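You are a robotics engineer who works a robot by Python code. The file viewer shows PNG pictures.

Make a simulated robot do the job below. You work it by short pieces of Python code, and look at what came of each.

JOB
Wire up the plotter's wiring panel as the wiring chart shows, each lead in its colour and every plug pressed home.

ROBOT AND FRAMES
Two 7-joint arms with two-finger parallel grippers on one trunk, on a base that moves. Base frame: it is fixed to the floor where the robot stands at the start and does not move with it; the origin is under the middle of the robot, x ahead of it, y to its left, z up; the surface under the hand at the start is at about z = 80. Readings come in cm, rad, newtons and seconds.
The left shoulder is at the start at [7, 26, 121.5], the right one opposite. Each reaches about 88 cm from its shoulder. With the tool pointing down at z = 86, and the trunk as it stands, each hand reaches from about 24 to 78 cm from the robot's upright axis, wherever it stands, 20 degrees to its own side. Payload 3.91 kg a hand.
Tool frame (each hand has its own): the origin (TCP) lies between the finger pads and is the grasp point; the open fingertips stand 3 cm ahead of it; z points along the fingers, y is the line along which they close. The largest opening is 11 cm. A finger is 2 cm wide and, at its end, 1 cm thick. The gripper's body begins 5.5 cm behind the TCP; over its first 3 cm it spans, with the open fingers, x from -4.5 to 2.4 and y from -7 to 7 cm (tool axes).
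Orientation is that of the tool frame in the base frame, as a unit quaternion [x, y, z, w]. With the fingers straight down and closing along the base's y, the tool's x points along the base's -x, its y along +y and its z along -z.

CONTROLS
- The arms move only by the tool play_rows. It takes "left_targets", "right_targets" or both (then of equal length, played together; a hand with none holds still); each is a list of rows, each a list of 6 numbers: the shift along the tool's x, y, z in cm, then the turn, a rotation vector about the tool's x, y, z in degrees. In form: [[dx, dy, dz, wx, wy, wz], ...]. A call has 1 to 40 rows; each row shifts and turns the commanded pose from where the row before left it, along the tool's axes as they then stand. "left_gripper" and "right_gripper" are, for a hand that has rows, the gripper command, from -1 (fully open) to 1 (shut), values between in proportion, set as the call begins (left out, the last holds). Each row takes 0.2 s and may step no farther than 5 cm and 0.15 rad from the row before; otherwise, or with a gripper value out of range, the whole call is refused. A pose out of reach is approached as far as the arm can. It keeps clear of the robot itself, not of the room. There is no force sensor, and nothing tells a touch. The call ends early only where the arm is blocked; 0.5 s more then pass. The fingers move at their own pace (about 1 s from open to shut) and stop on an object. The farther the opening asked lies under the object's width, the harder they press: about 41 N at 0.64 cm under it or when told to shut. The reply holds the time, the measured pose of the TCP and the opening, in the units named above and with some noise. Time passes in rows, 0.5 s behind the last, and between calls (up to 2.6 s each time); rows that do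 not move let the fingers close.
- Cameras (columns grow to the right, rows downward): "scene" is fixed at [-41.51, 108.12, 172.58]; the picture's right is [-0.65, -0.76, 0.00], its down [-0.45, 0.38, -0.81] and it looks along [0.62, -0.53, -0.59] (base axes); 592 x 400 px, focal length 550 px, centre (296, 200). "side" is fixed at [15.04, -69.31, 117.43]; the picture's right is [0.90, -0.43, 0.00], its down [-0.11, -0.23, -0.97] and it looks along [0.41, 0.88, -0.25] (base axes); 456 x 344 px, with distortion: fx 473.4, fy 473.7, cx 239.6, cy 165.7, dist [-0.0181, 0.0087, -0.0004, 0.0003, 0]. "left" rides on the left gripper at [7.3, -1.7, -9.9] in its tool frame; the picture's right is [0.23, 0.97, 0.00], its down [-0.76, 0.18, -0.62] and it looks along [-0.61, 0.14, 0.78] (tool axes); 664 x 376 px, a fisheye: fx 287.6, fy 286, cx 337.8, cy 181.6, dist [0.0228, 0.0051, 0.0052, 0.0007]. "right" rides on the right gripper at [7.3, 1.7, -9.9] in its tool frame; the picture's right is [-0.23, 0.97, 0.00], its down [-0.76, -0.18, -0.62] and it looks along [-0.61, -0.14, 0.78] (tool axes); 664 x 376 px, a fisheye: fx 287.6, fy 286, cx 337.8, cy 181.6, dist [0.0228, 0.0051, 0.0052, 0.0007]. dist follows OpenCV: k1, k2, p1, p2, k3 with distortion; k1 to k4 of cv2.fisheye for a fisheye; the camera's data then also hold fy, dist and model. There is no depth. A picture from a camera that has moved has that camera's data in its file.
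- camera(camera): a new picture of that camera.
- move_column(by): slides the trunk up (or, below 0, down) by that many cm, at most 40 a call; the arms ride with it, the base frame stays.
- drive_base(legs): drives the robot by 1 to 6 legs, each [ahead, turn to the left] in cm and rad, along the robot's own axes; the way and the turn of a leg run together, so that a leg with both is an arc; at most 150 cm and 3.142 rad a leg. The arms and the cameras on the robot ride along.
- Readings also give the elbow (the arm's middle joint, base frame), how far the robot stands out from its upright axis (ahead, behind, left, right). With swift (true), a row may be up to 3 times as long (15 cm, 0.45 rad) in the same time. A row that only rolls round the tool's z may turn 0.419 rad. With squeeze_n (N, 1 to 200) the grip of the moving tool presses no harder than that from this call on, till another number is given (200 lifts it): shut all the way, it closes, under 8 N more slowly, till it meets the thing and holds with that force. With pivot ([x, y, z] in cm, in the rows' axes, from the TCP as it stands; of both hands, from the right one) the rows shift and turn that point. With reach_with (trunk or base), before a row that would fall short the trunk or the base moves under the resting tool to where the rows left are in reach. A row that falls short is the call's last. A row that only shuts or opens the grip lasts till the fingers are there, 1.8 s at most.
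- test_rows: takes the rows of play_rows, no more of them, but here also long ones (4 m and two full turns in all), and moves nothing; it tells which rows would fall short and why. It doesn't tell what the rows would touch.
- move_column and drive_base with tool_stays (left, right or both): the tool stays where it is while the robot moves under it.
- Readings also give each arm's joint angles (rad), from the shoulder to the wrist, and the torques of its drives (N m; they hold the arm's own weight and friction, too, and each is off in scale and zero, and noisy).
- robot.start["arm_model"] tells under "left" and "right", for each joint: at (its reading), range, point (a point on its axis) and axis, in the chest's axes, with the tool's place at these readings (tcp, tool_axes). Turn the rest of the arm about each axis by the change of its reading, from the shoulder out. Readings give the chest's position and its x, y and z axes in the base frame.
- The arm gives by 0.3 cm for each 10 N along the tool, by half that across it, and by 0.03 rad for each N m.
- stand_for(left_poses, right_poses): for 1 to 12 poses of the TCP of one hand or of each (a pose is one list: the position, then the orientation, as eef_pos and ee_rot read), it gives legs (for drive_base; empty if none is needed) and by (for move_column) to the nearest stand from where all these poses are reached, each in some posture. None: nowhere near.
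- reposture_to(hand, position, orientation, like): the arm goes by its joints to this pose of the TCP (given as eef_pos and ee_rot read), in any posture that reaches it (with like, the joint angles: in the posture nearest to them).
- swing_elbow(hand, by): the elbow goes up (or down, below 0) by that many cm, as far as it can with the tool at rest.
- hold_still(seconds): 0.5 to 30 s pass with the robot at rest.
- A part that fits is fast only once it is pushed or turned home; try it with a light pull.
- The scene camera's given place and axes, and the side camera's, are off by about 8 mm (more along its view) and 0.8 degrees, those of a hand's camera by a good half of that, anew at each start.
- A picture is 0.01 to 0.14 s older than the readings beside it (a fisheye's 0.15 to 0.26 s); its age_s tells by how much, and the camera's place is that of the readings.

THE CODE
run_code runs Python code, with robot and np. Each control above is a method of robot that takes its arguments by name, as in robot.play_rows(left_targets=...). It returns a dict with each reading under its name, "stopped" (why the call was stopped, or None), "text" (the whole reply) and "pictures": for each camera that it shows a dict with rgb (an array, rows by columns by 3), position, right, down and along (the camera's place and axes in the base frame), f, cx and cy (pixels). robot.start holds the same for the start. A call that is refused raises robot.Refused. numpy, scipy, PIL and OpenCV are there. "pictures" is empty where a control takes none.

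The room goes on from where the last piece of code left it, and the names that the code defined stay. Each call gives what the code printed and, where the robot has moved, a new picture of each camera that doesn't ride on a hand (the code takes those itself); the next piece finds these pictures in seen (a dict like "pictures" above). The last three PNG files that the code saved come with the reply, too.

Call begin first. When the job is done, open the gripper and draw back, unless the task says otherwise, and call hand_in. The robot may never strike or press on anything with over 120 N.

Request:
begin()

```text
The code runs in /workdir/runs/start0.
time: 0.0
left_eef_pos: [44.08, 47.79, 108.96]
left_ee_rot: [0.0, 1.0, 0.001, 0.0]
left_finger_gap: 10.99
left_joint angles: [-0.476, 2.29, 0.321, 1.93, -1.082, 0.489, 2.344]
left_joint torques: [17.25, 14.27, 6.96, -4.57, 0.06, 0.11, -0.03]
left_elbow: [21.34, 53.72, 142.81]
right_eef_pos: [31.53, 2.19, 117.76]
right_ee_rot: [0.001, 1.0, 0.0, 0.0]
right_finger_gap: 10.97
right_joint angles: [2.292, -0.009, -1.478, 2.049, -1.251, 0.661, -2.506]
right_joint torques: [20.91, 5.11, 7.97, -3.11, -0.13, -0.02, 0.04]
right_elbow: [35.06, -22.39, 146.99]
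trunk travel left (down, up): [-72.5, 21.5]
robot x, y, heading: [-0.04, -0.16, -0.004]
stands out: [49.5, 28.4, 62.2, 32.3]
chest position: [0.05, 0.04, 121.57]
chest axes: [[1.0, 0.0, -0.0001], [0.0, 1.0, -0.0002], [0.0001, 0.0002, 1.0]]
at 0 s; pictures: scene, side
```

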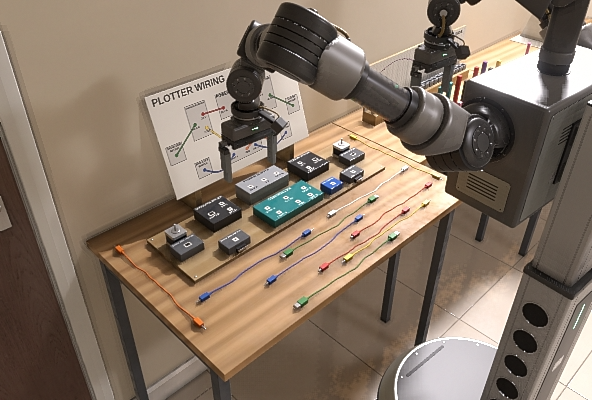

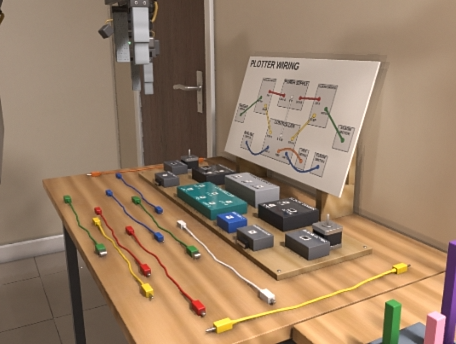

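```python
import cv2, os
from PIL import Image
print(robot.start.keys())
print(robot.start['arm_model'])
for k,v in robot.start['pictures'].items():
    print(k,{a:b for a,b in v.items() if a!='rgb'})
def save(p,name,s=2,crop=None):
    im=p['rgb'] if isinstance(p,dict) else p
    if crop: im=im[crop[1]:crop[3],crop[0]:crop[2]]
    im=cv2.resize(np.ascontiguousarray(im),None,fx=s,fy=s,interpolation=cv2.INTER_CUBIC)
    Image.fromarray(im).save(name)
L=robot.camera(camera='left');R=robot.camera(camera='right')
print(L['text'])
print({a:b for a,b in L['pictures']['left'].items() if a!='rgb'})
save(L['pictures']['left'],'l.png');save(R['pictures']['right'],'r.png')
save(robot.start['pictures']['side'],'s.png',3)
```

```text
dict_keys(['stopped', 'text', 'time', 'left_eef_pos', 'left_ee_rot', 'left_finger_gap', 'left_joint angles', 'left_joint torques', 'left_elbow', 'right_eef_pos', 'right_ee_rot', 'right_finger_gap', 'right_joint angles', 'right_joint torques', 'right_elbow', 'trunk travel left (down, up)', 'robot x, y, heading', 'stands out', 'chest position', 'chest axes', 'pictures', 'arm_model'])
{'left': {'at': [-0.4756, 2.29005, 0.32149, 1.92946, -1.08141, 0.48887, 2.3438], 'range': [[-1.15192, 2.96706], [-0.40143, 2.56563], [-2.56563, 2.56563], [0.03491, 2.51327], [-1.46608, 1.46608], [-2.00713, 2.00713], [-3.00197, 3.00197]], 'point': [[6.98, 18.75, 0.01], [6.98, 25.99, 0.01], [10.41, 34.53, 6.66], [21.35, 53.81, 21.49], [41.5, 45.11, 13.33], [44.05, 47.72, 6.49], [44.05, 47.72, 0.99]], 'axis': [[0.0, -1.0, -0.0002], [0.8891, 0.0001, -0.4578], [-0.3016, -0.7522, -0.5859], [-0.0458, 0.6252, -0.7791], [-0.6167, -0.6313, -0.4703], [-0.7152, 0.699, -0.0004], [-0.0008, -0.0003, 1.0]], 'slides': [False, False, False, False, False, False, False], 'tcp': [44.06, 47.72, -12.51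], 'tool_axes': [[-1.0, 0.001, -0.0008], [0.001, 1.0, 0.0003], [0.0008, 0.0003, -1.0]]}, 'right': {'at': [2.29127, -0.00942, -1.47777, 2.04919, -1.25175, 0.66218, -2.50699], 'range': [[-1.15192, 2.96706], [-0.40143, 2.56563], [-2.56563, 2.56563], [0.03491, 2.51327], [-1.46608, 1.46608], [-2.00713, 2.00713], [-3.00197, 3.00197]], 'point': [[6.98, -18.81, 0.0], [6.98, -26.04, 0.0], [15.51, -25.94, 7.49], [35.2, -22.6, 25.17], [27.74, -0.74, 21.34], [31.58, 2.08, 15.23], [31.58, 2.08, 9.73]], 'axis': [[0.0, -1.0, -0.0002], [0.6598, 0.0002, -0.7514], [0.7514, 0.0093, 0.6598], [-0.6563, -0.0931, 0.7487], [0.6356, 0.4665, 0.6151], [-0.5919, 0.806, 0.0002], [0.0002, 0.0005, -1.0]], 'slides': [False, False, False, False, False, False, False], 'tcp': [31.59, 2.09, -3.77], 'tool_axes': [[-1.0, 0.0011, -0.0002], [0.0011, 1.0, 0.0005], [0.0002, 0.0005, -1.0]]}}
scene {'position': array([-41.51, 108.12, 172.58]), 'right': array([-0.6498, -0.7601,  0.    ]), 'down': array([-0.4462,  0.3814, -0.8096]), 'along': array([ 0.6154, -0.5261, -0.587 ]), 'f': 549.5, 'cx': 296.0, 'cy': 200.0, 'age_s': 0.086}
right {'position': array([ 24.26,   4.  , 127.53]), 'right': array([ 0.2279,  0.9737, -0.0011]), 'down': array([ 0.7621, -0.1778,  0.6226]), 'along': array([ 0.606 , -0.1428, -0.7826]), 'f': 287.6, 'cx': 337.8, 'cy': 181.6, 'fy': 286.0, 'dist': array([0.0228, 0.0051, 0.0052, 0.0007]), 'model': 'fisheye', 'age_s': 0.185}
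left {'position': array([ 36.8 ,  46.13, 118.69]), 'right': array([-2.272e-01,  9.739e-01,  1.000e-04]), 'down': array([0.7623, 0.1778, 0.6223]), 'along': array([ 0.606 ,  0.1415, -0.7827]), 'f': 287.6, 'cx': 337.8, 'cy': 181.6, 'fy': 286.0, 'dist': array([0.0228, 0.0051, 0.0052, 0.0007]), 'model': 'fisheye', 'age_s': 0.167}
side {'position': array([ 15.04, -69.31, 117.43]), 'right': array([ 0.9046, -0.4263,  0.    ]), 'down': array([-0.1074, -0.2278, -0.9678]), 'along': array([ 0.4126,  0.8754, -0.2519]), 'f': 473.4, 'cx': 239.6, 'cy': 165.7, 'fy': 473.7, 'dist': array([-0.0181,  0.0087, -0.0004,  0.0003,  0.    ]), 'model': 'radial', 'age_s': 0.096}
taken
{'position': array([ 36.8 ,  46.13, 118.69]), 'right': array([-2.272e-01,  9.739e-01,  1.000e-04]), 'down': array([0.7623, 0.1778, 0.6223]), 'along': array([ 0.606 ,  0.1415, -0.7827]), 'f': 287.6, 'cx': 337.8, 'cy': 181.6, 'fy': 286.0, 'dist': array([0.0228, 0.0051, 0.0052, 0.0007]), 'model': 'fisheye', 'age_s': 0.167}
at 0 s; pictures: l.png, r.png, s.png
```

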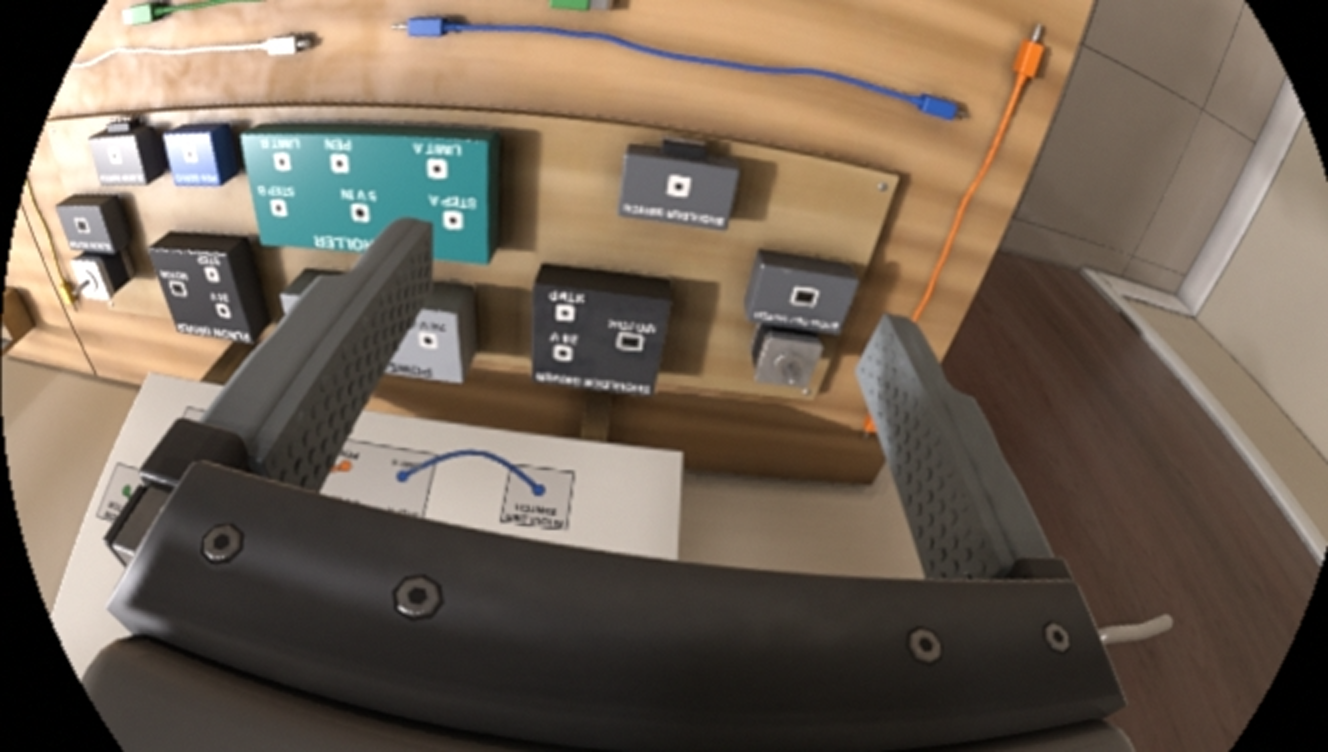

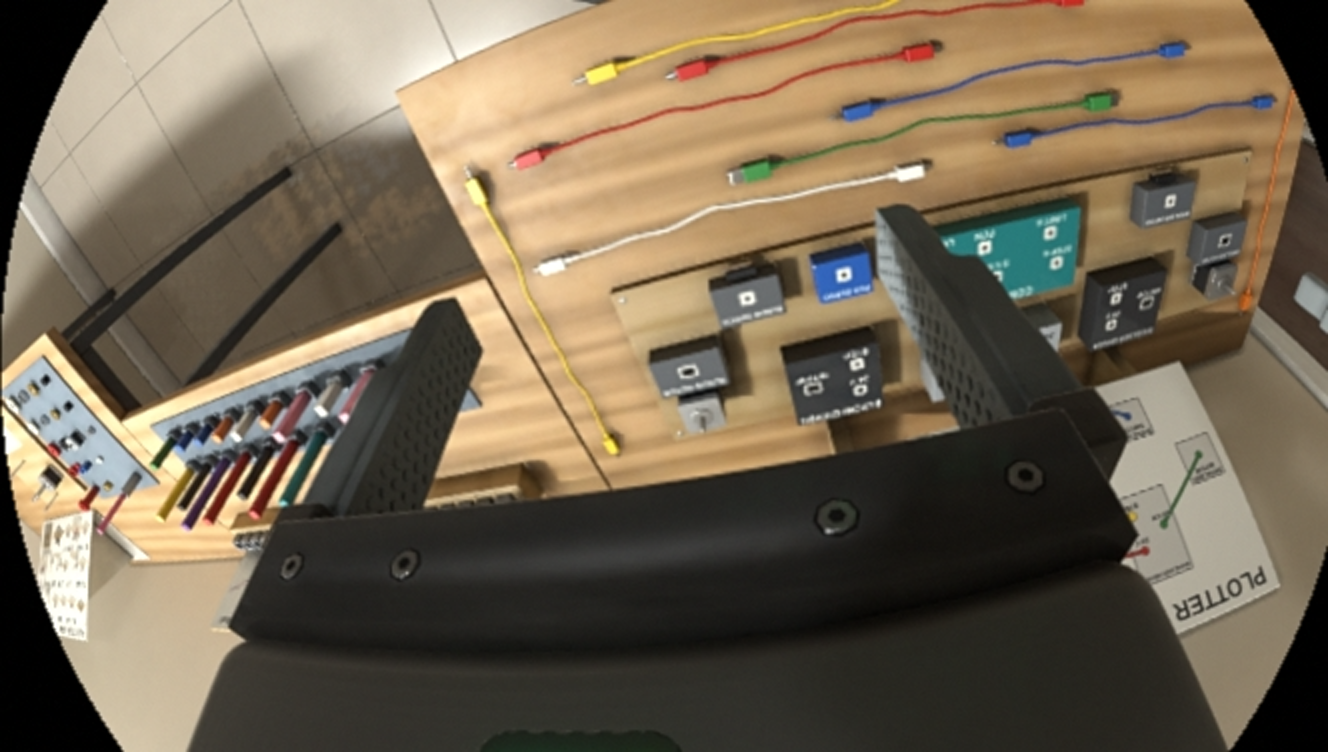

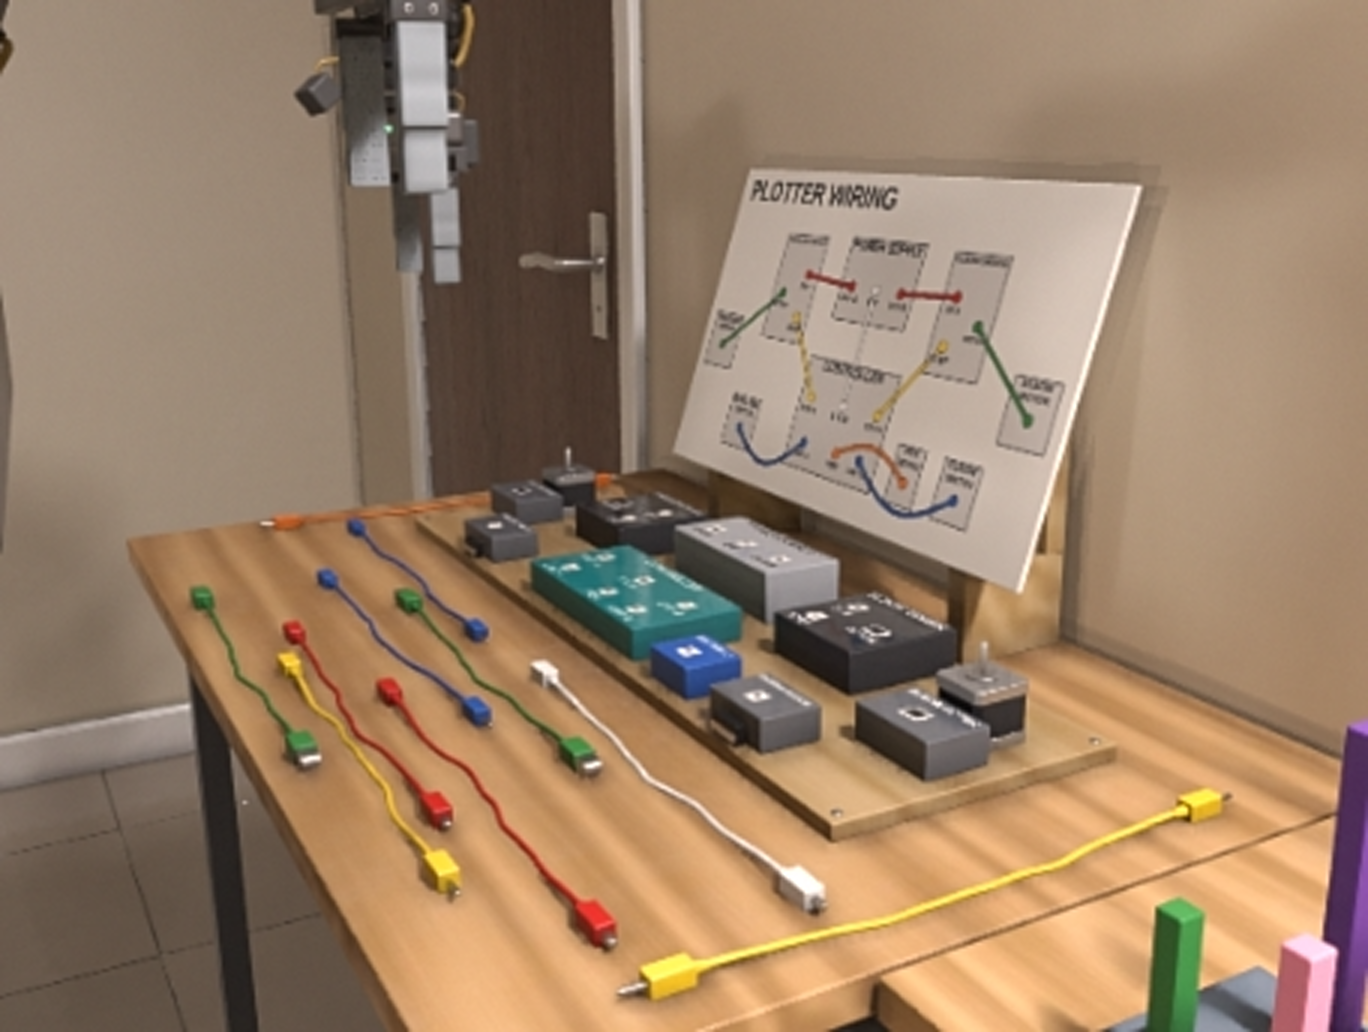

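```python
lib = r'''
import numpy as np, cv2, pickle, time
from PIL import Image, ImageDraw
from scipy.spatial.transform import Rotation as Rot, Slerp
from scipy.optimize import least_squares
np.set_printoptions(precision=3,suppress=True,linewidth=160)
def save(p,name,s=2,crop=None,rot=False):
    im=p['rgb'] if isinstance(p,dict) else p
    if crop: im=im[crop[1]:crop[3],crop[0]:crop[2]]
    im=cv2.resize(np.ascontiguousarray(im),None,fx=s,fy=s,interpolation=cv2.INTER_CUBIC)
    if rot: im=im[::-1,::-1]
    Image.fromarray(np.ascontiguousarray(im)).save(name)
def camR(p):
    M=np.stack([p['right'],p['down'],p['along']],1).astype(float)
    u,s,vt=np.linalg.svd(M); return u@vt
def proj(p,X):
    X=np.asarray(X,float); sh=X.shape[:-1]; X=X.reshape(-1,3)
    c=(X-p['position'])@camR(p)
    fx=p['f'];fy=p.get('fy',fx);m=p.get('model')
    if m=='fisheye':
        r=np.hypot(c[:,0],c[:,1])+1e-12; th=np.arctan2(r,c[:,2]);k=p['dist']
        td=th*(1+k[0]*th**2+k[1]*th**4+k[2]*th**6+k[3]*th**8)
        x=c[:,0]/r*td;y=c[:,1]/r*td
    else:
        x=c[:,0]/c[:,2];y=c[:,1]/c[:,2]
        if m=='radial':
            k=p['dist'];r2=x*x+y*y;g=1+k[0]*r2+k[1]*r2**2+k[4]*r2**3
            x,y=x*g+2*k[2]*x*y+k[3]*(r2+2*x*x),y*g+k[2]*(r2+2*y*y)+2*k[3]*x*y
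    return np.stack([fx*x+p['cx'],fy*y+p['cy']],1).reshape(sh+(2,))
def ray(p,uv):
    uv=np.asarray(uv,float); sh=uv.shape[:-1]; uv=uv.reshape(-1,2)
    fx=p['f'];fy=p.get('fy',fx);m=p.get('model')
    x=(uv[:,0]-p['cx'])/fx;y=(uv[:,1]-p['cy'])/fy
    if m=='fisheye':
        td=np.hypot(x,y)+1e-12;th=td.copy();k=p['dist']
        for i in range(12): th=td/(1+k[0]*th**2+k[1]*th**4+k[2]*th**6+k[3]*th**8)
        c=np.stack([x/td*np.sin(th),y/td*np.sin(th),np.cos(th)],1)
    else:
        if m=='radial':
            k=p['dist'];x0,y0=x.copy(),y.copy()
            for i in range(8):
                r2=x*x+y*y;g=1+k[0]*r2+k[1]*r2**2+k[4]*r2**3
                x,y=(x0-2*k[2]*x*y-k[3]*(r2+2*x*x))/g,(y0-k[2]*(r2+2*y*y)-2*k[3]*x*y)/g
        c=np.stack([x,y,np.ones_like(x)],1);c/=np.linalg.norm(c,axis=1,keepdims=True)
    return (c@camR(p).T).reshape(sh+(3,))
def onz(p,uv,z):
    d=ray(p,uv);t=(z-p['position'][2])/d[...,2]
    return p['position']+d*t[...,None]
def tri(obs):
    A=np.zeros((3,3));b=np.zeros(3)
    for p,uv in obs:
        d=ray(p,uv);M=np.eye(3)-np.outer(d,d);A+=M;b+=M@p['position']
    X=np.linalg.solve(A,b)
    return X,[np.round(proj(p,X)-uv,1) for p,uv in obs]
def planeview(p,O,U,V,w,h,k):
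    # pixel (i,j) <- O+U*i/k+V*j/k
    i,j=np.meshgrid(np.arange(int(w*k))/k,np.arange(int(h*k))/k)
    X=np.asarray(O,float)+i[...,None]*np.asarray(U,float)+j[...,None]*np.asarray(V,float)
    uv=proj(p,X).astype(np.float32)
    return cv2.remap(np.ascontiguousarray(p['rgb']),uv[...,0],uv[...,1],cv2.INTER_CUBIC)
def ortho(p,z,xr,yr,k=12,grid=5):
    im=planeview(p,[xr[1],yr[1],z],[0,-1,0],[-1,0,0],yr[1]-yr[0],xr[1]-xr[0],k).copy()
    if grid:
        for x in np.arange(np.ceil(xr[0]/grid)*grid,xr[1]+1e-6,grid):
            j=int(round((xr[1]-x)*k));cv2.line(im,(0,j),(10,j),(255,0,255),1);cv2.putText(im,'%g'%x,(11,j+4),0,0.4,(255,0,255),1)
            for y in np.arange(np.ceil(yr[0]/grid)*grid,yr[1]+1e-6,grid):
                i=int(round((yr[1]-y)*k));cv2.circle(im,(i,j),1,(255,0,255),-1)
        for y in np.arange(np.ceil(yr[0]/grid)*grid,yr[1]+1e-6,grid):
            i=int(round((yr[1]-y)*k));cv2.line(im,(i,0),(i,10),(255,0,255),1);cv2.putText(im,'%g'%y,(i-8,22),0,0.4,(255,0,255),1)
    return im
'''
open('lib1.py','w').write(lib); exec(lib)
S=robot.start['pictures']
pl=L['pictures']['left'];pr=R['pictures']['right']
save(ortho(pr,80,(20,85),(-30,75)),'a.png',1)
save(ortho(S['scene'],80,(20,85),(-30,75)),'b.png',1)
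print(tri([(pl,(437/2,168/2)),(pr,(1050/2,232/2))]))
print(tri([(pl,(679/2,186/2)),(pr,(1171/2,201/2))]))
print(tri([(pl,(190/2,154/2)),(pr,(843/2,274/2))]))
print(tri([(pl,(427/2,26/2)),(pr,(1018/2,139/2))]))
print(tri([(pl,(682/2,451/2)),(pr,(1181/2,364/2))]))
print(L.keys())
```

```text
(array([50.839, 33.691, 84.173]), [array([ 0.8, -2.4]), array([-0. ,  1.7])])
(array([49.419, 49.409, 83.656]), [array([ 0.8, -1.9]), array([-0.1,  1.3])])
(array([51.714, 12.763, 84.295]), [array([ 0.7, -2.5]), array([0.1, 2.2])])
(array([42.243, 31.166, 81.193]), [array([ 0.6, -1.4]), array([-0.1,  1.1])])
(array([68.737, 54.149, 87.949]), [array([ 0.3, -1.6]), array([0.2, 1.1])])
dict_keys(['stopped', 'text', 'taken', 'pictures'])
at 0 s; pictures: a.png, b.png
```

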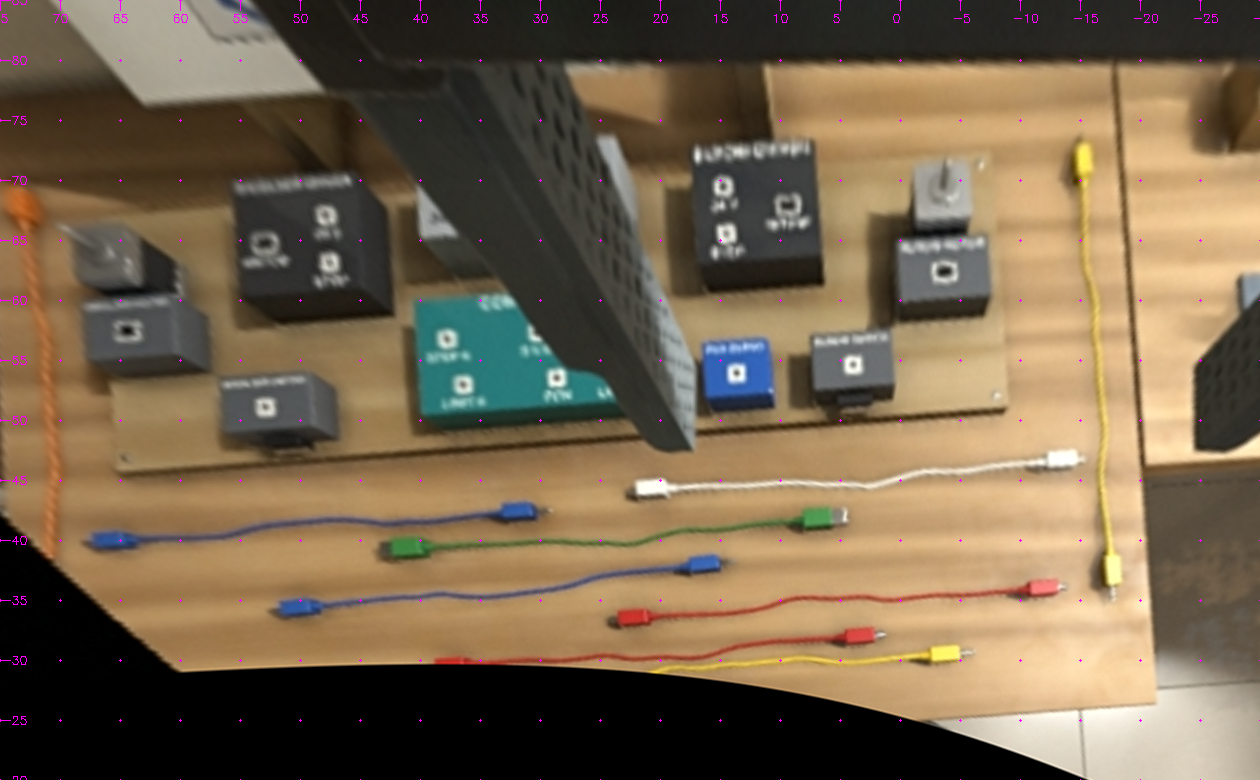

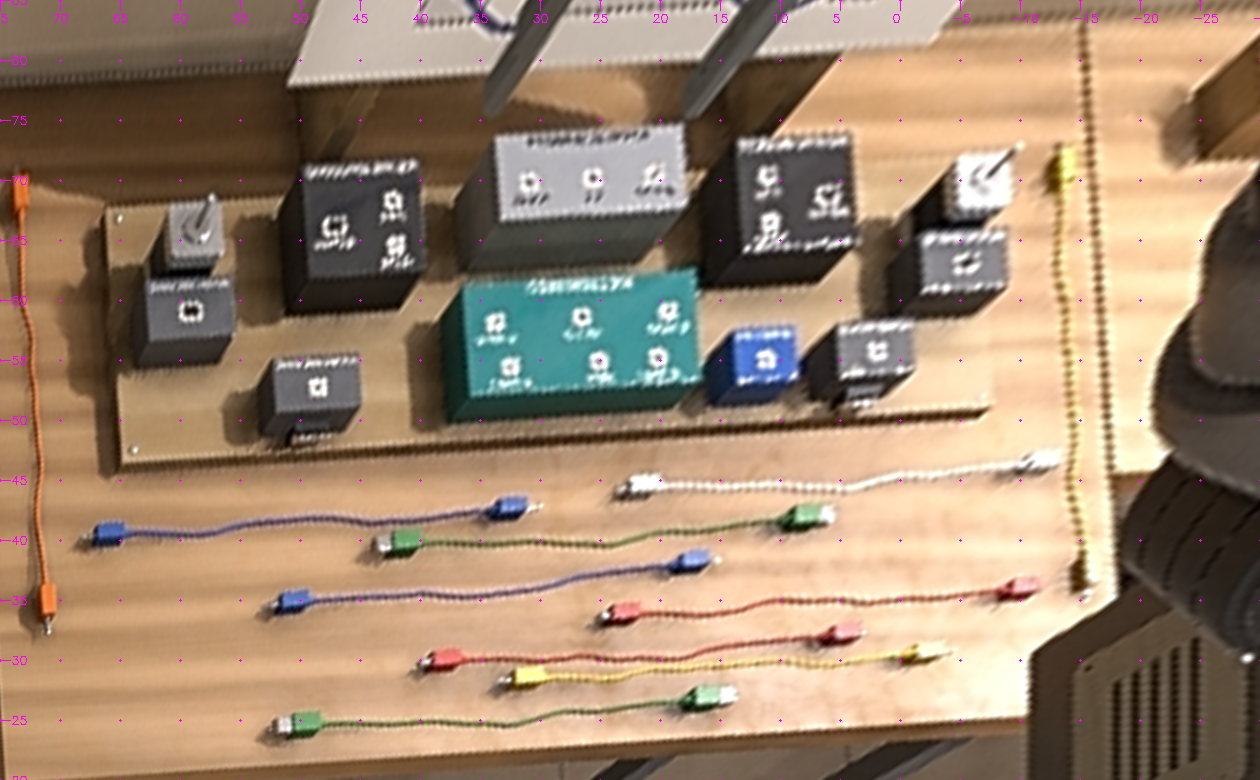

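```python
lib = r'''
ST={'r':robot.start}
PICS=[]
def pose(h,r=None):
    r=r or ST['r']
    return np.array(r[h+'_eef_pos'],float),Rot.from_quat(r[h+'_ee_rot'])
def upd(r):
    ST['r']=r
    if r.get('stopped'): print('STOPPED:',r['stopped'])
    return r
def mkrows(p0,R0,wps,step=3.0,astep=0.13):
    rows=[];p,Rr=np.array(p0,float),R0
    for p1,R1 in wps:
        p1=np.array(p1,float)
        rv=(Rr.inv()*R1).as_rotvec()
        n=max(1,int(np.ceil(max(np.linalg.norm(p1-p)/step,np.linalg.norm(rv)/astep))))
        dp=(p1-p)/n
        for i in range(n):
            Ri=Rr*Rot.from_rotvec(rv*i/n)
            rows.append(list(map(float,Ri.inv().apply(dp)))+list(map(float,np.degrees(rv/n))))
        p,Rr=p1,R1
    return rows
def play(h,rows,grip=None,**kw):
    for i in range(0,len(rows),40):
        a={h+'_targets':rows[i:i+40]}
        if grip is not None: a[h+'_gripper']=float(grip)
        r=upd(robot.play_rows(**a,**kw))
        if r.get('stopped'): break
    return r
def go(h,wps,grip=None,step=3.0,astep=0.13,**kw):
    p0,R0=pose(h)
    return play(h,mkrows(p0,R0,wps,step,astep),grip,**kw)
def shift(h,d,step=3.0,**kw):
    p0,R0=pose(h)
    return go(h,[(p0+np.array(d,float),R0)],step=step,**kw)
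def gval(gap): return float(np.clip(1-2*gap/11.0,-1,1))
def Rtool(yaw,pitch,roll=0):
    # yaw 0, pitch 0: fingers down, camera toward -X. pitch>0: fingers lean away from camera side (camera goes under)
    return Rot.from_euler('z',yaw,degrees=True)*Rot.from_euler('y',-pitch,degrees=True)*Rot.from_quat([0,1,0,0])*Rot.from_euler('z',roll,degrees=True)
def snap(c,tag=''):
    r=robot.camera(camera=c);p=dict(r['pictures'][c]);p['cam']=c;p['tag']=tag
    if c in('left','right'):
        p['tp'],Rr=pose(c);p['tq']=Rr.as_quat();p['gap']=ST['r'][c+'_finger_gap']
    p['id']=len(PICS);PICS.append(p);return p
def status():
    r=ST['r']
    for h in('left','right'):
        p,Rr=pose(h);print(h,p,'z',Rr.apply([0,0,1]),'x',Rr.apply([1,0,0]),'gap',r[h+'_finger_gap'],'q',r[h+'_joint angles'],'elb',r[h+'_elbow'])
    print('t',r['time'],'chest',r['chest position'],'base',r['robot x, y, heading'])
'''
open('lib2.py','w').write(lib); exec(lib)
for i in range(6):
    r=upd(robot.hold_still(seconds=0.5)); p=robot.camera(camera='left')['pictures']['left']
    print(r['left_eef_pos'],r['left_ee_rot'],r['left_finger_gap'],r['left_joint torques'],p['position'],p['along']*100,r['robot x, y, heading'])
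print(Rtool(0,45).apply([0,0,1]),Rtool(0,45).apply([1,0,0]))
r=go('left',[([42,42,104],Rtool(0,10))])
print(r['text']); print(r['pictures'].keys())
p=snap('left');save(p,'a.png',2,rot=True)
```

```text
[44.09, 47.79, 108.96] [0.0, 1.0, 0.001, 0.0] 10.99 [17.28, 14.41, 6.77, -4.52, 0.01, 0.07, 0.0] [ 36.8   46.13 118.69] [ 60.59  14.14 -78.28] [-0.04, -0.16, -0.004]
[44.08, 47.79, 108.96] [0.0, 1.0, 0.001, 0.0] 10.99 [17.4, 14.07, 7.03, -4.51, 0.1, 0.06, 0.02] [ 36.8   46.13 118.69] [ 60.6   14.14 -78.28] [-0.04, -0.16, -0.004]
[44.08, 47.79, 108.96] [0.0, 1.0, 0.001, 0.0] 10.99 [17.31, 14.08, 6.92, -4.66, 0.04, 0.08, 0.0] [ 36.8   46.13 118.69] [ 60.6   14.14 -78.27] [-0.04, -0.16, -0.004]
[44.08, 47.79, 108.96] [0.0, 1.0, 0.001, 0.0] 10.99 [17.24, 14.1, 6.89, -4.42, 0.08, 0.09, 0.02] [ 36.8   46.13 118.69] [ 60.6   14.14 -78.28] [-0.04, -0.16, -0.004]
[44.08, 47.79, 108.96] [0.0, 1.0, 0.001, 0.0] 10.99 [17.24, 14.34, 7.12, -4.38, 0.07, 0.09, 0.0] [ 36.8   46.13 118.69] [ 60.6   14.14 -78.28] [-0.04, -0.16, -0.004]
[44.08, 47.79, 108.96] [0.0, 1.0, 0.001, 0.0] 10.99 [17.0, 14.29, 6.9, -4.47, 0.05, 0.05, 0.03] [ 36.8   46.13 118.69] [ 60.6   14.14 -78.28] [-0.04, -0.16, -0.004]
[ 0.707  0.    -0.707] [-0.707  0.    -0.707]
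time: 4.1
left_eef_pos: [42.1, 41.77, 104.04]
left_ee_rot: [0.0, 0.996, 0.001, 0.089]
left_finger_gap: 10.99
left_joint angles: [-0.518, 2.211, 0.384, 2.257, -0.958, 0.124, 2.637]
left_joint torques: [16.04, 12.62, 6.68, -3.59, 0.24, 0.01, -0.04]
left_elbow: [21.5, 55.67, 140.67]
right_eef_pos: [31.54, 2.22, 117.75]
right_ee_rot: [0.001, 1.0, 0.0, 0.0]
right_finger_gap: 10.97
right_joint angles: [2.292, -0.01, -1.478, 2.047, -1.251, 0.661, -2.508]
right_joint torques: [20.54, 5.2, 7.92, -2.81, -0.08, -0.08, 0.04]
right_elbow: [35.05, -22.3, 146.83]
left joints allow a turn about the tool's z of: [5.585, -0.349]
trunk travel left (down, up): [-72.5, 21.5]
robot x, y, heading: [-0.04, -0.16, -0.004]
stands out: [45.5, 28.4, 64.0, 32.3]
chest position: [0.04, 0.04, 121.58]
chest axes: [[1.0, 0.0, -0.0001], [0.0, 1.0, -0.0003], [0.0001, 0.0003, 1.0]]
dict_keys([])
at 4 s; pictures: scene, side, a.png
```

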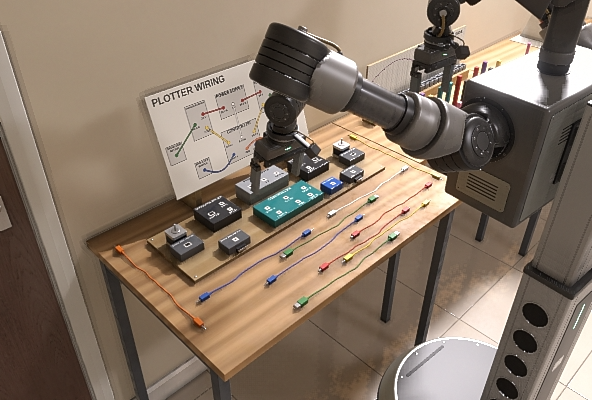

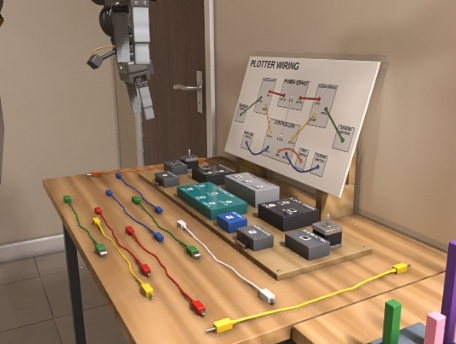

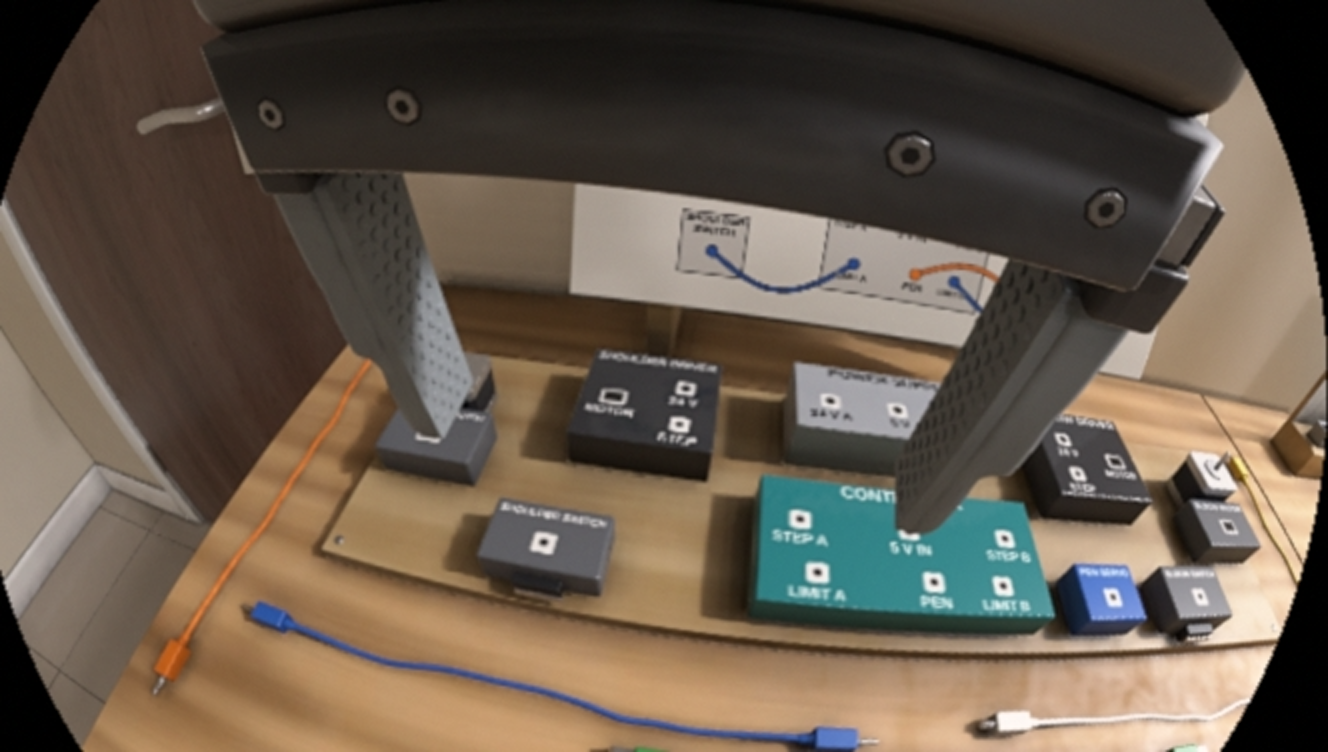

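```python
lib = r'''
AM=robot.start['arm_model']
def _rot(ax,a):
    x,y,z=ax;K=np.array([[0,-z,y],[z,0,-x],[-y,x,0]]);return np.eye(3)+np.sin(a)*K+(1-np.cos(a))*K@K
_AM={h:dict(at=np.array(m['at']),pt=np.array(m['point']),ax=np.array(m['axis'])/np.linalg.norm(m['axis'],axis=1,keepdims=True),rng=np.array(m['range']),tcp=np.array(m['tcp']),R=Rot.from_matrix(np.array(m['tool_axes']).T).as_matrix()) for h,m in AM.items()}
def chest():
    r=ST['r'];return np.array(r['chest position'],float),Rot.from_matrix(np.array(r['chest axes']).T).as_matrix()
def fk(h,q,ch=None):
    m=_AM[h];c,C=ch or chest();Rm=C.copy();t=c.copy();pts=[];axs=[]
    for i in range(7):
        pts.append(Rm@m['pt'][i]+t);axs.append(Rm@m['ax'][i])
        A=_rot(m['ax'][i],q[i]-m['at'][i]);t=t+Rm@(m['pt'][i]-A@m['pt'][i]);Rm=Rm@A
    return Rm@m['tcp']+t,Rm@m['R'],np.array(pts),np.array(axs)
def jac(h,q,ch=None):
    p,Rm,pts,axs=fk(h,q,ch)
    return p,Rm,np.concatenate([np.cross(axs,p-pts).T,axs.T*20]),pts
def ik(h,p,Rr,q0,ch=None,it=60,mg=0.03):
    m=_AM[h];q=np.array(q0,float);Rt=Rr.as_matrix();lo=m['rng'][:,0]+mg;hi=m['rng'][:,1]-mg
    for i in range(it):
        pp,Rm,J,pts=jac(h,q,ch)
        e=np.r_[p-pp,Rot.from_matrix(Rt@Rm.T).as_rotvec()*20]
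        if np.linalg.norm(e)<0.01: break
        W=np.ones(7)
        for k in range(2):
            Jw=J*W;dq=W*(Jw.T@np.linalg.solve(Jw@Jw.T+np.eye(6)*1.0,e))
            W=W*~(((q<=lo)&(dq<0))|((q>=hi)&(dq>0)))
        dq*=min(1,0.4/(np.abs(dq).max()+1e-9));q=np.clip(q+dq,lo,hi)
    return q,np.linalg.norm(e)
def margin(h,q):
    m=_AM[h];return np.minimum(q-m['rng'][:,0],m['rng'][:,1]-q)
def iks(h,p,Rr,n=30,ch=None,seed=0):
    m=_AM[h];g=np.random.default_rng(seed);out=[]
    for i in range(n):
        q,e=ik(h,np.array(p,float),Rr,g.uniform(m['rng'][:,0],m['rng'][:,1]),ch)
        if e<0.05: out.append(q)
    return out
def curq(h): return np.array(ST['r'][h+'_joint angles'],float)
'''
open('lib3.py','w').write(lib); exec(lib)
for h in('left','right'):
    p,Rm,pts,axs=fk(h,curq(h));print(p,pose(h)[0],(Rot.from_matrix(Rm).inv()*pose(h)[1]).as_rotvec(),pts[3])
p0,R0=pose('left')
rows=mkrows(p0,R0,[([52,38,116],Rtool(-5,55))])
t=robot.test_rows(left_targets=rows);print(t['text'])
```

```text
[ 42.081  41.857 104.152] [ 42.1   41.77 104.04] [-0.    -0.001 -0.001] [ 21.176  55.688 140.604]
[ 31.667   2.208 117.845] [ 31.54   2.22 117.75] [0.002 0.001 0.001] [ 35.223 -22.53  146.772]
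every row is in reach
at 4 s; pictures: scene, side
```

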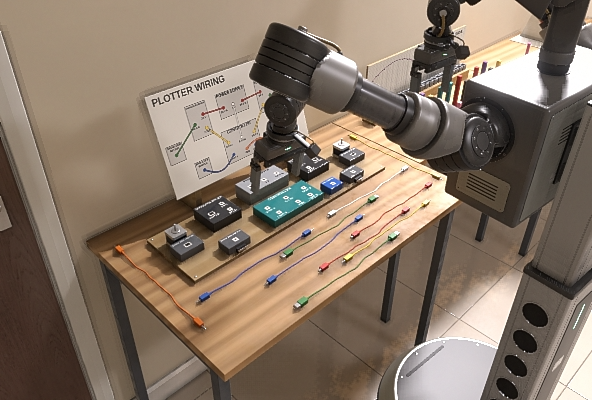

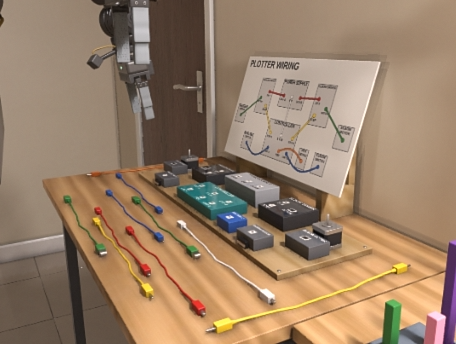

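```python
r=go('right',[([38,-14,115],Rtool(0,0))])
r=go('left',[([58,38,114],Rtool(-5,55))])
status()
p=snap('left');save(p,'a.png',2,rot=True)
r=go('left',[([60,18,114],Rtool(-10,55))])
p=snap('left');save(p,'b.png',2,rot=True)
status()
```

```text
left [ 58.02  38.07 114.12] z [ 0.815 -0.07  -0.575] x [-0.572  0.052 -0.818] gap 10.99 q [-0.597, 2.152, 0.552, 2.164, -0.588, -0.44, 2.419] elb [21.68, 56.62, 138.25]
right [ 38.06 -13.95 115.01] z [ 0.  0. -1.] x [-1.     0.002  0.   ] gap 10.97 q [2.321, 0.41, -1.761, 2.251, -1.206, 0.602, -2.824] elb [34.13, -38.18, 145.84]
t 7.8 chest [-0.08, 0.04, 121.42] base [-0.04, -0.16, -0.004]
left [ 60.1   18.15 113.9 ] z [ 0.808 -0.147 -0.571] x [-0.563  0.096 -0.821] gap 10.99 q [-1.03, 2.559, 1.183, 2.152, -1.045, -0.607, 2.897] elb [35.91, 44.68, 137.7]
right [ 38.06 -13.93 115.  ] z [ 0.  0. -1.] x [-1.     0.002  0.   ] gap 10.97 q [2.318, 0.41, -1.763, 2.253, -1.206, 0.599, -2.822] elb [33.48, -38.33, 145.53]
t 9.7 chest [0.1, -0.02, 121.52] base [-0.04, -0.16, -0.004]
at 10 s; pictures: scene, side, a.png, b.png
```

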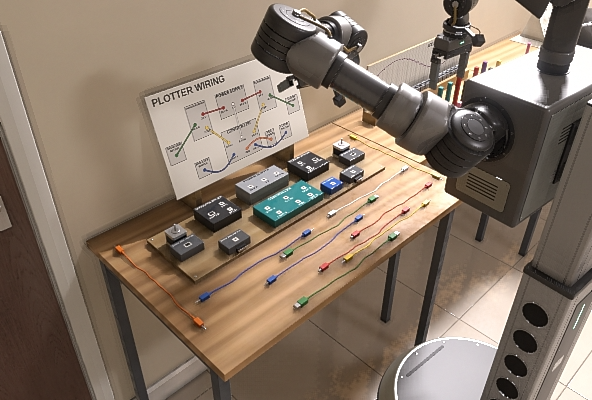

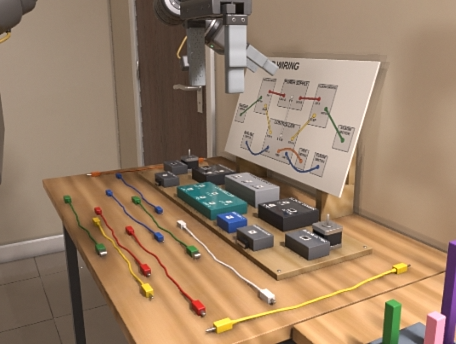

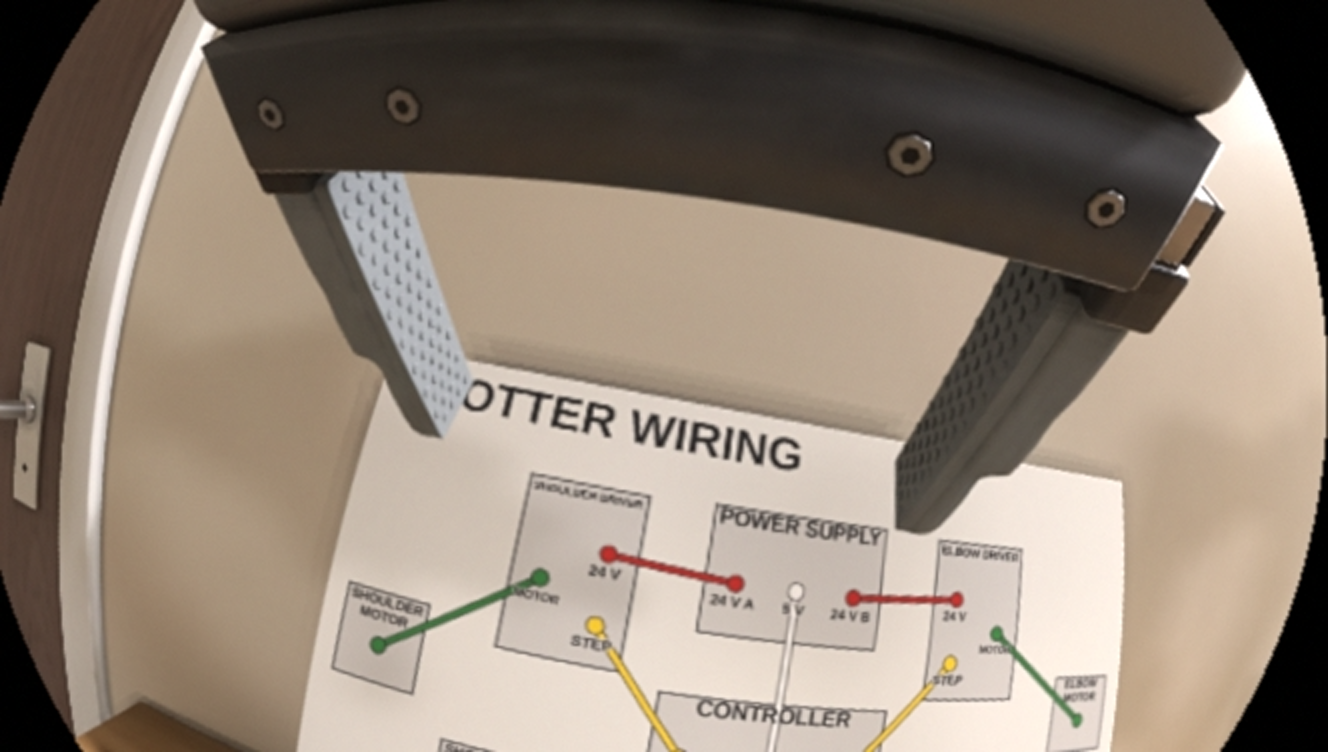

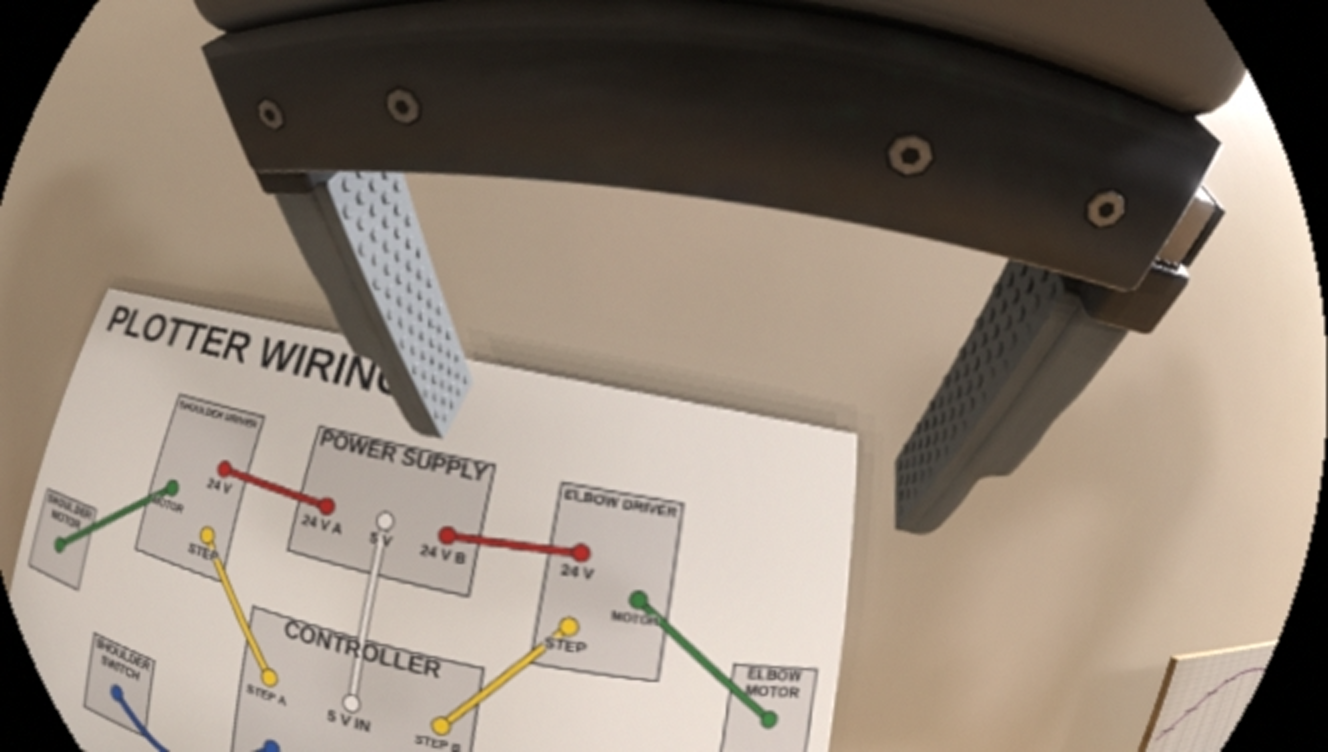

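```python
r=go('left',[([56,26,106],Rtool(-10,42))])
p=snap('left');save(p,'a.png',2,rot=True)
r=go('left',[([56,44,102],Rtool(-10,20)),([62,53,96],Rtool(0,5))])
p=snap('left');save(p,'b.png',2,rot=True)
r=go('left',[([60,58,92],Rtool(-4,15))])
p=snap('left');save(p,'c.png',5,rot=True,crop=(200,20,460,200))
status()
```

```text
left [59.95 58.29 92.13] z [ 0.255 -0.018 -0.967] x [-0.965  0.06  -0.256] gap 10.99 q [-1.169, 2.283, 0.442, 1.229, -0.586, 0.396, 2.03] elb [31.76, 53.85, 129.45]
right [ 38.06 -13.92 115.  ] z [ 0.  0. -1.] x [-1.     0.002  0.   ] gap 10.97 q [2.316, 0.41, -1.763, 2.255, -1.204, 0.595, -2.82] elb [33.58, -38.25, 145.49]
t 15.0 chest [0.02, 0.18, 121.64] base [-0.04, -0.16, -0.004]
at 15 s; pictures: scene, side, a.png, b.png, c.png
```

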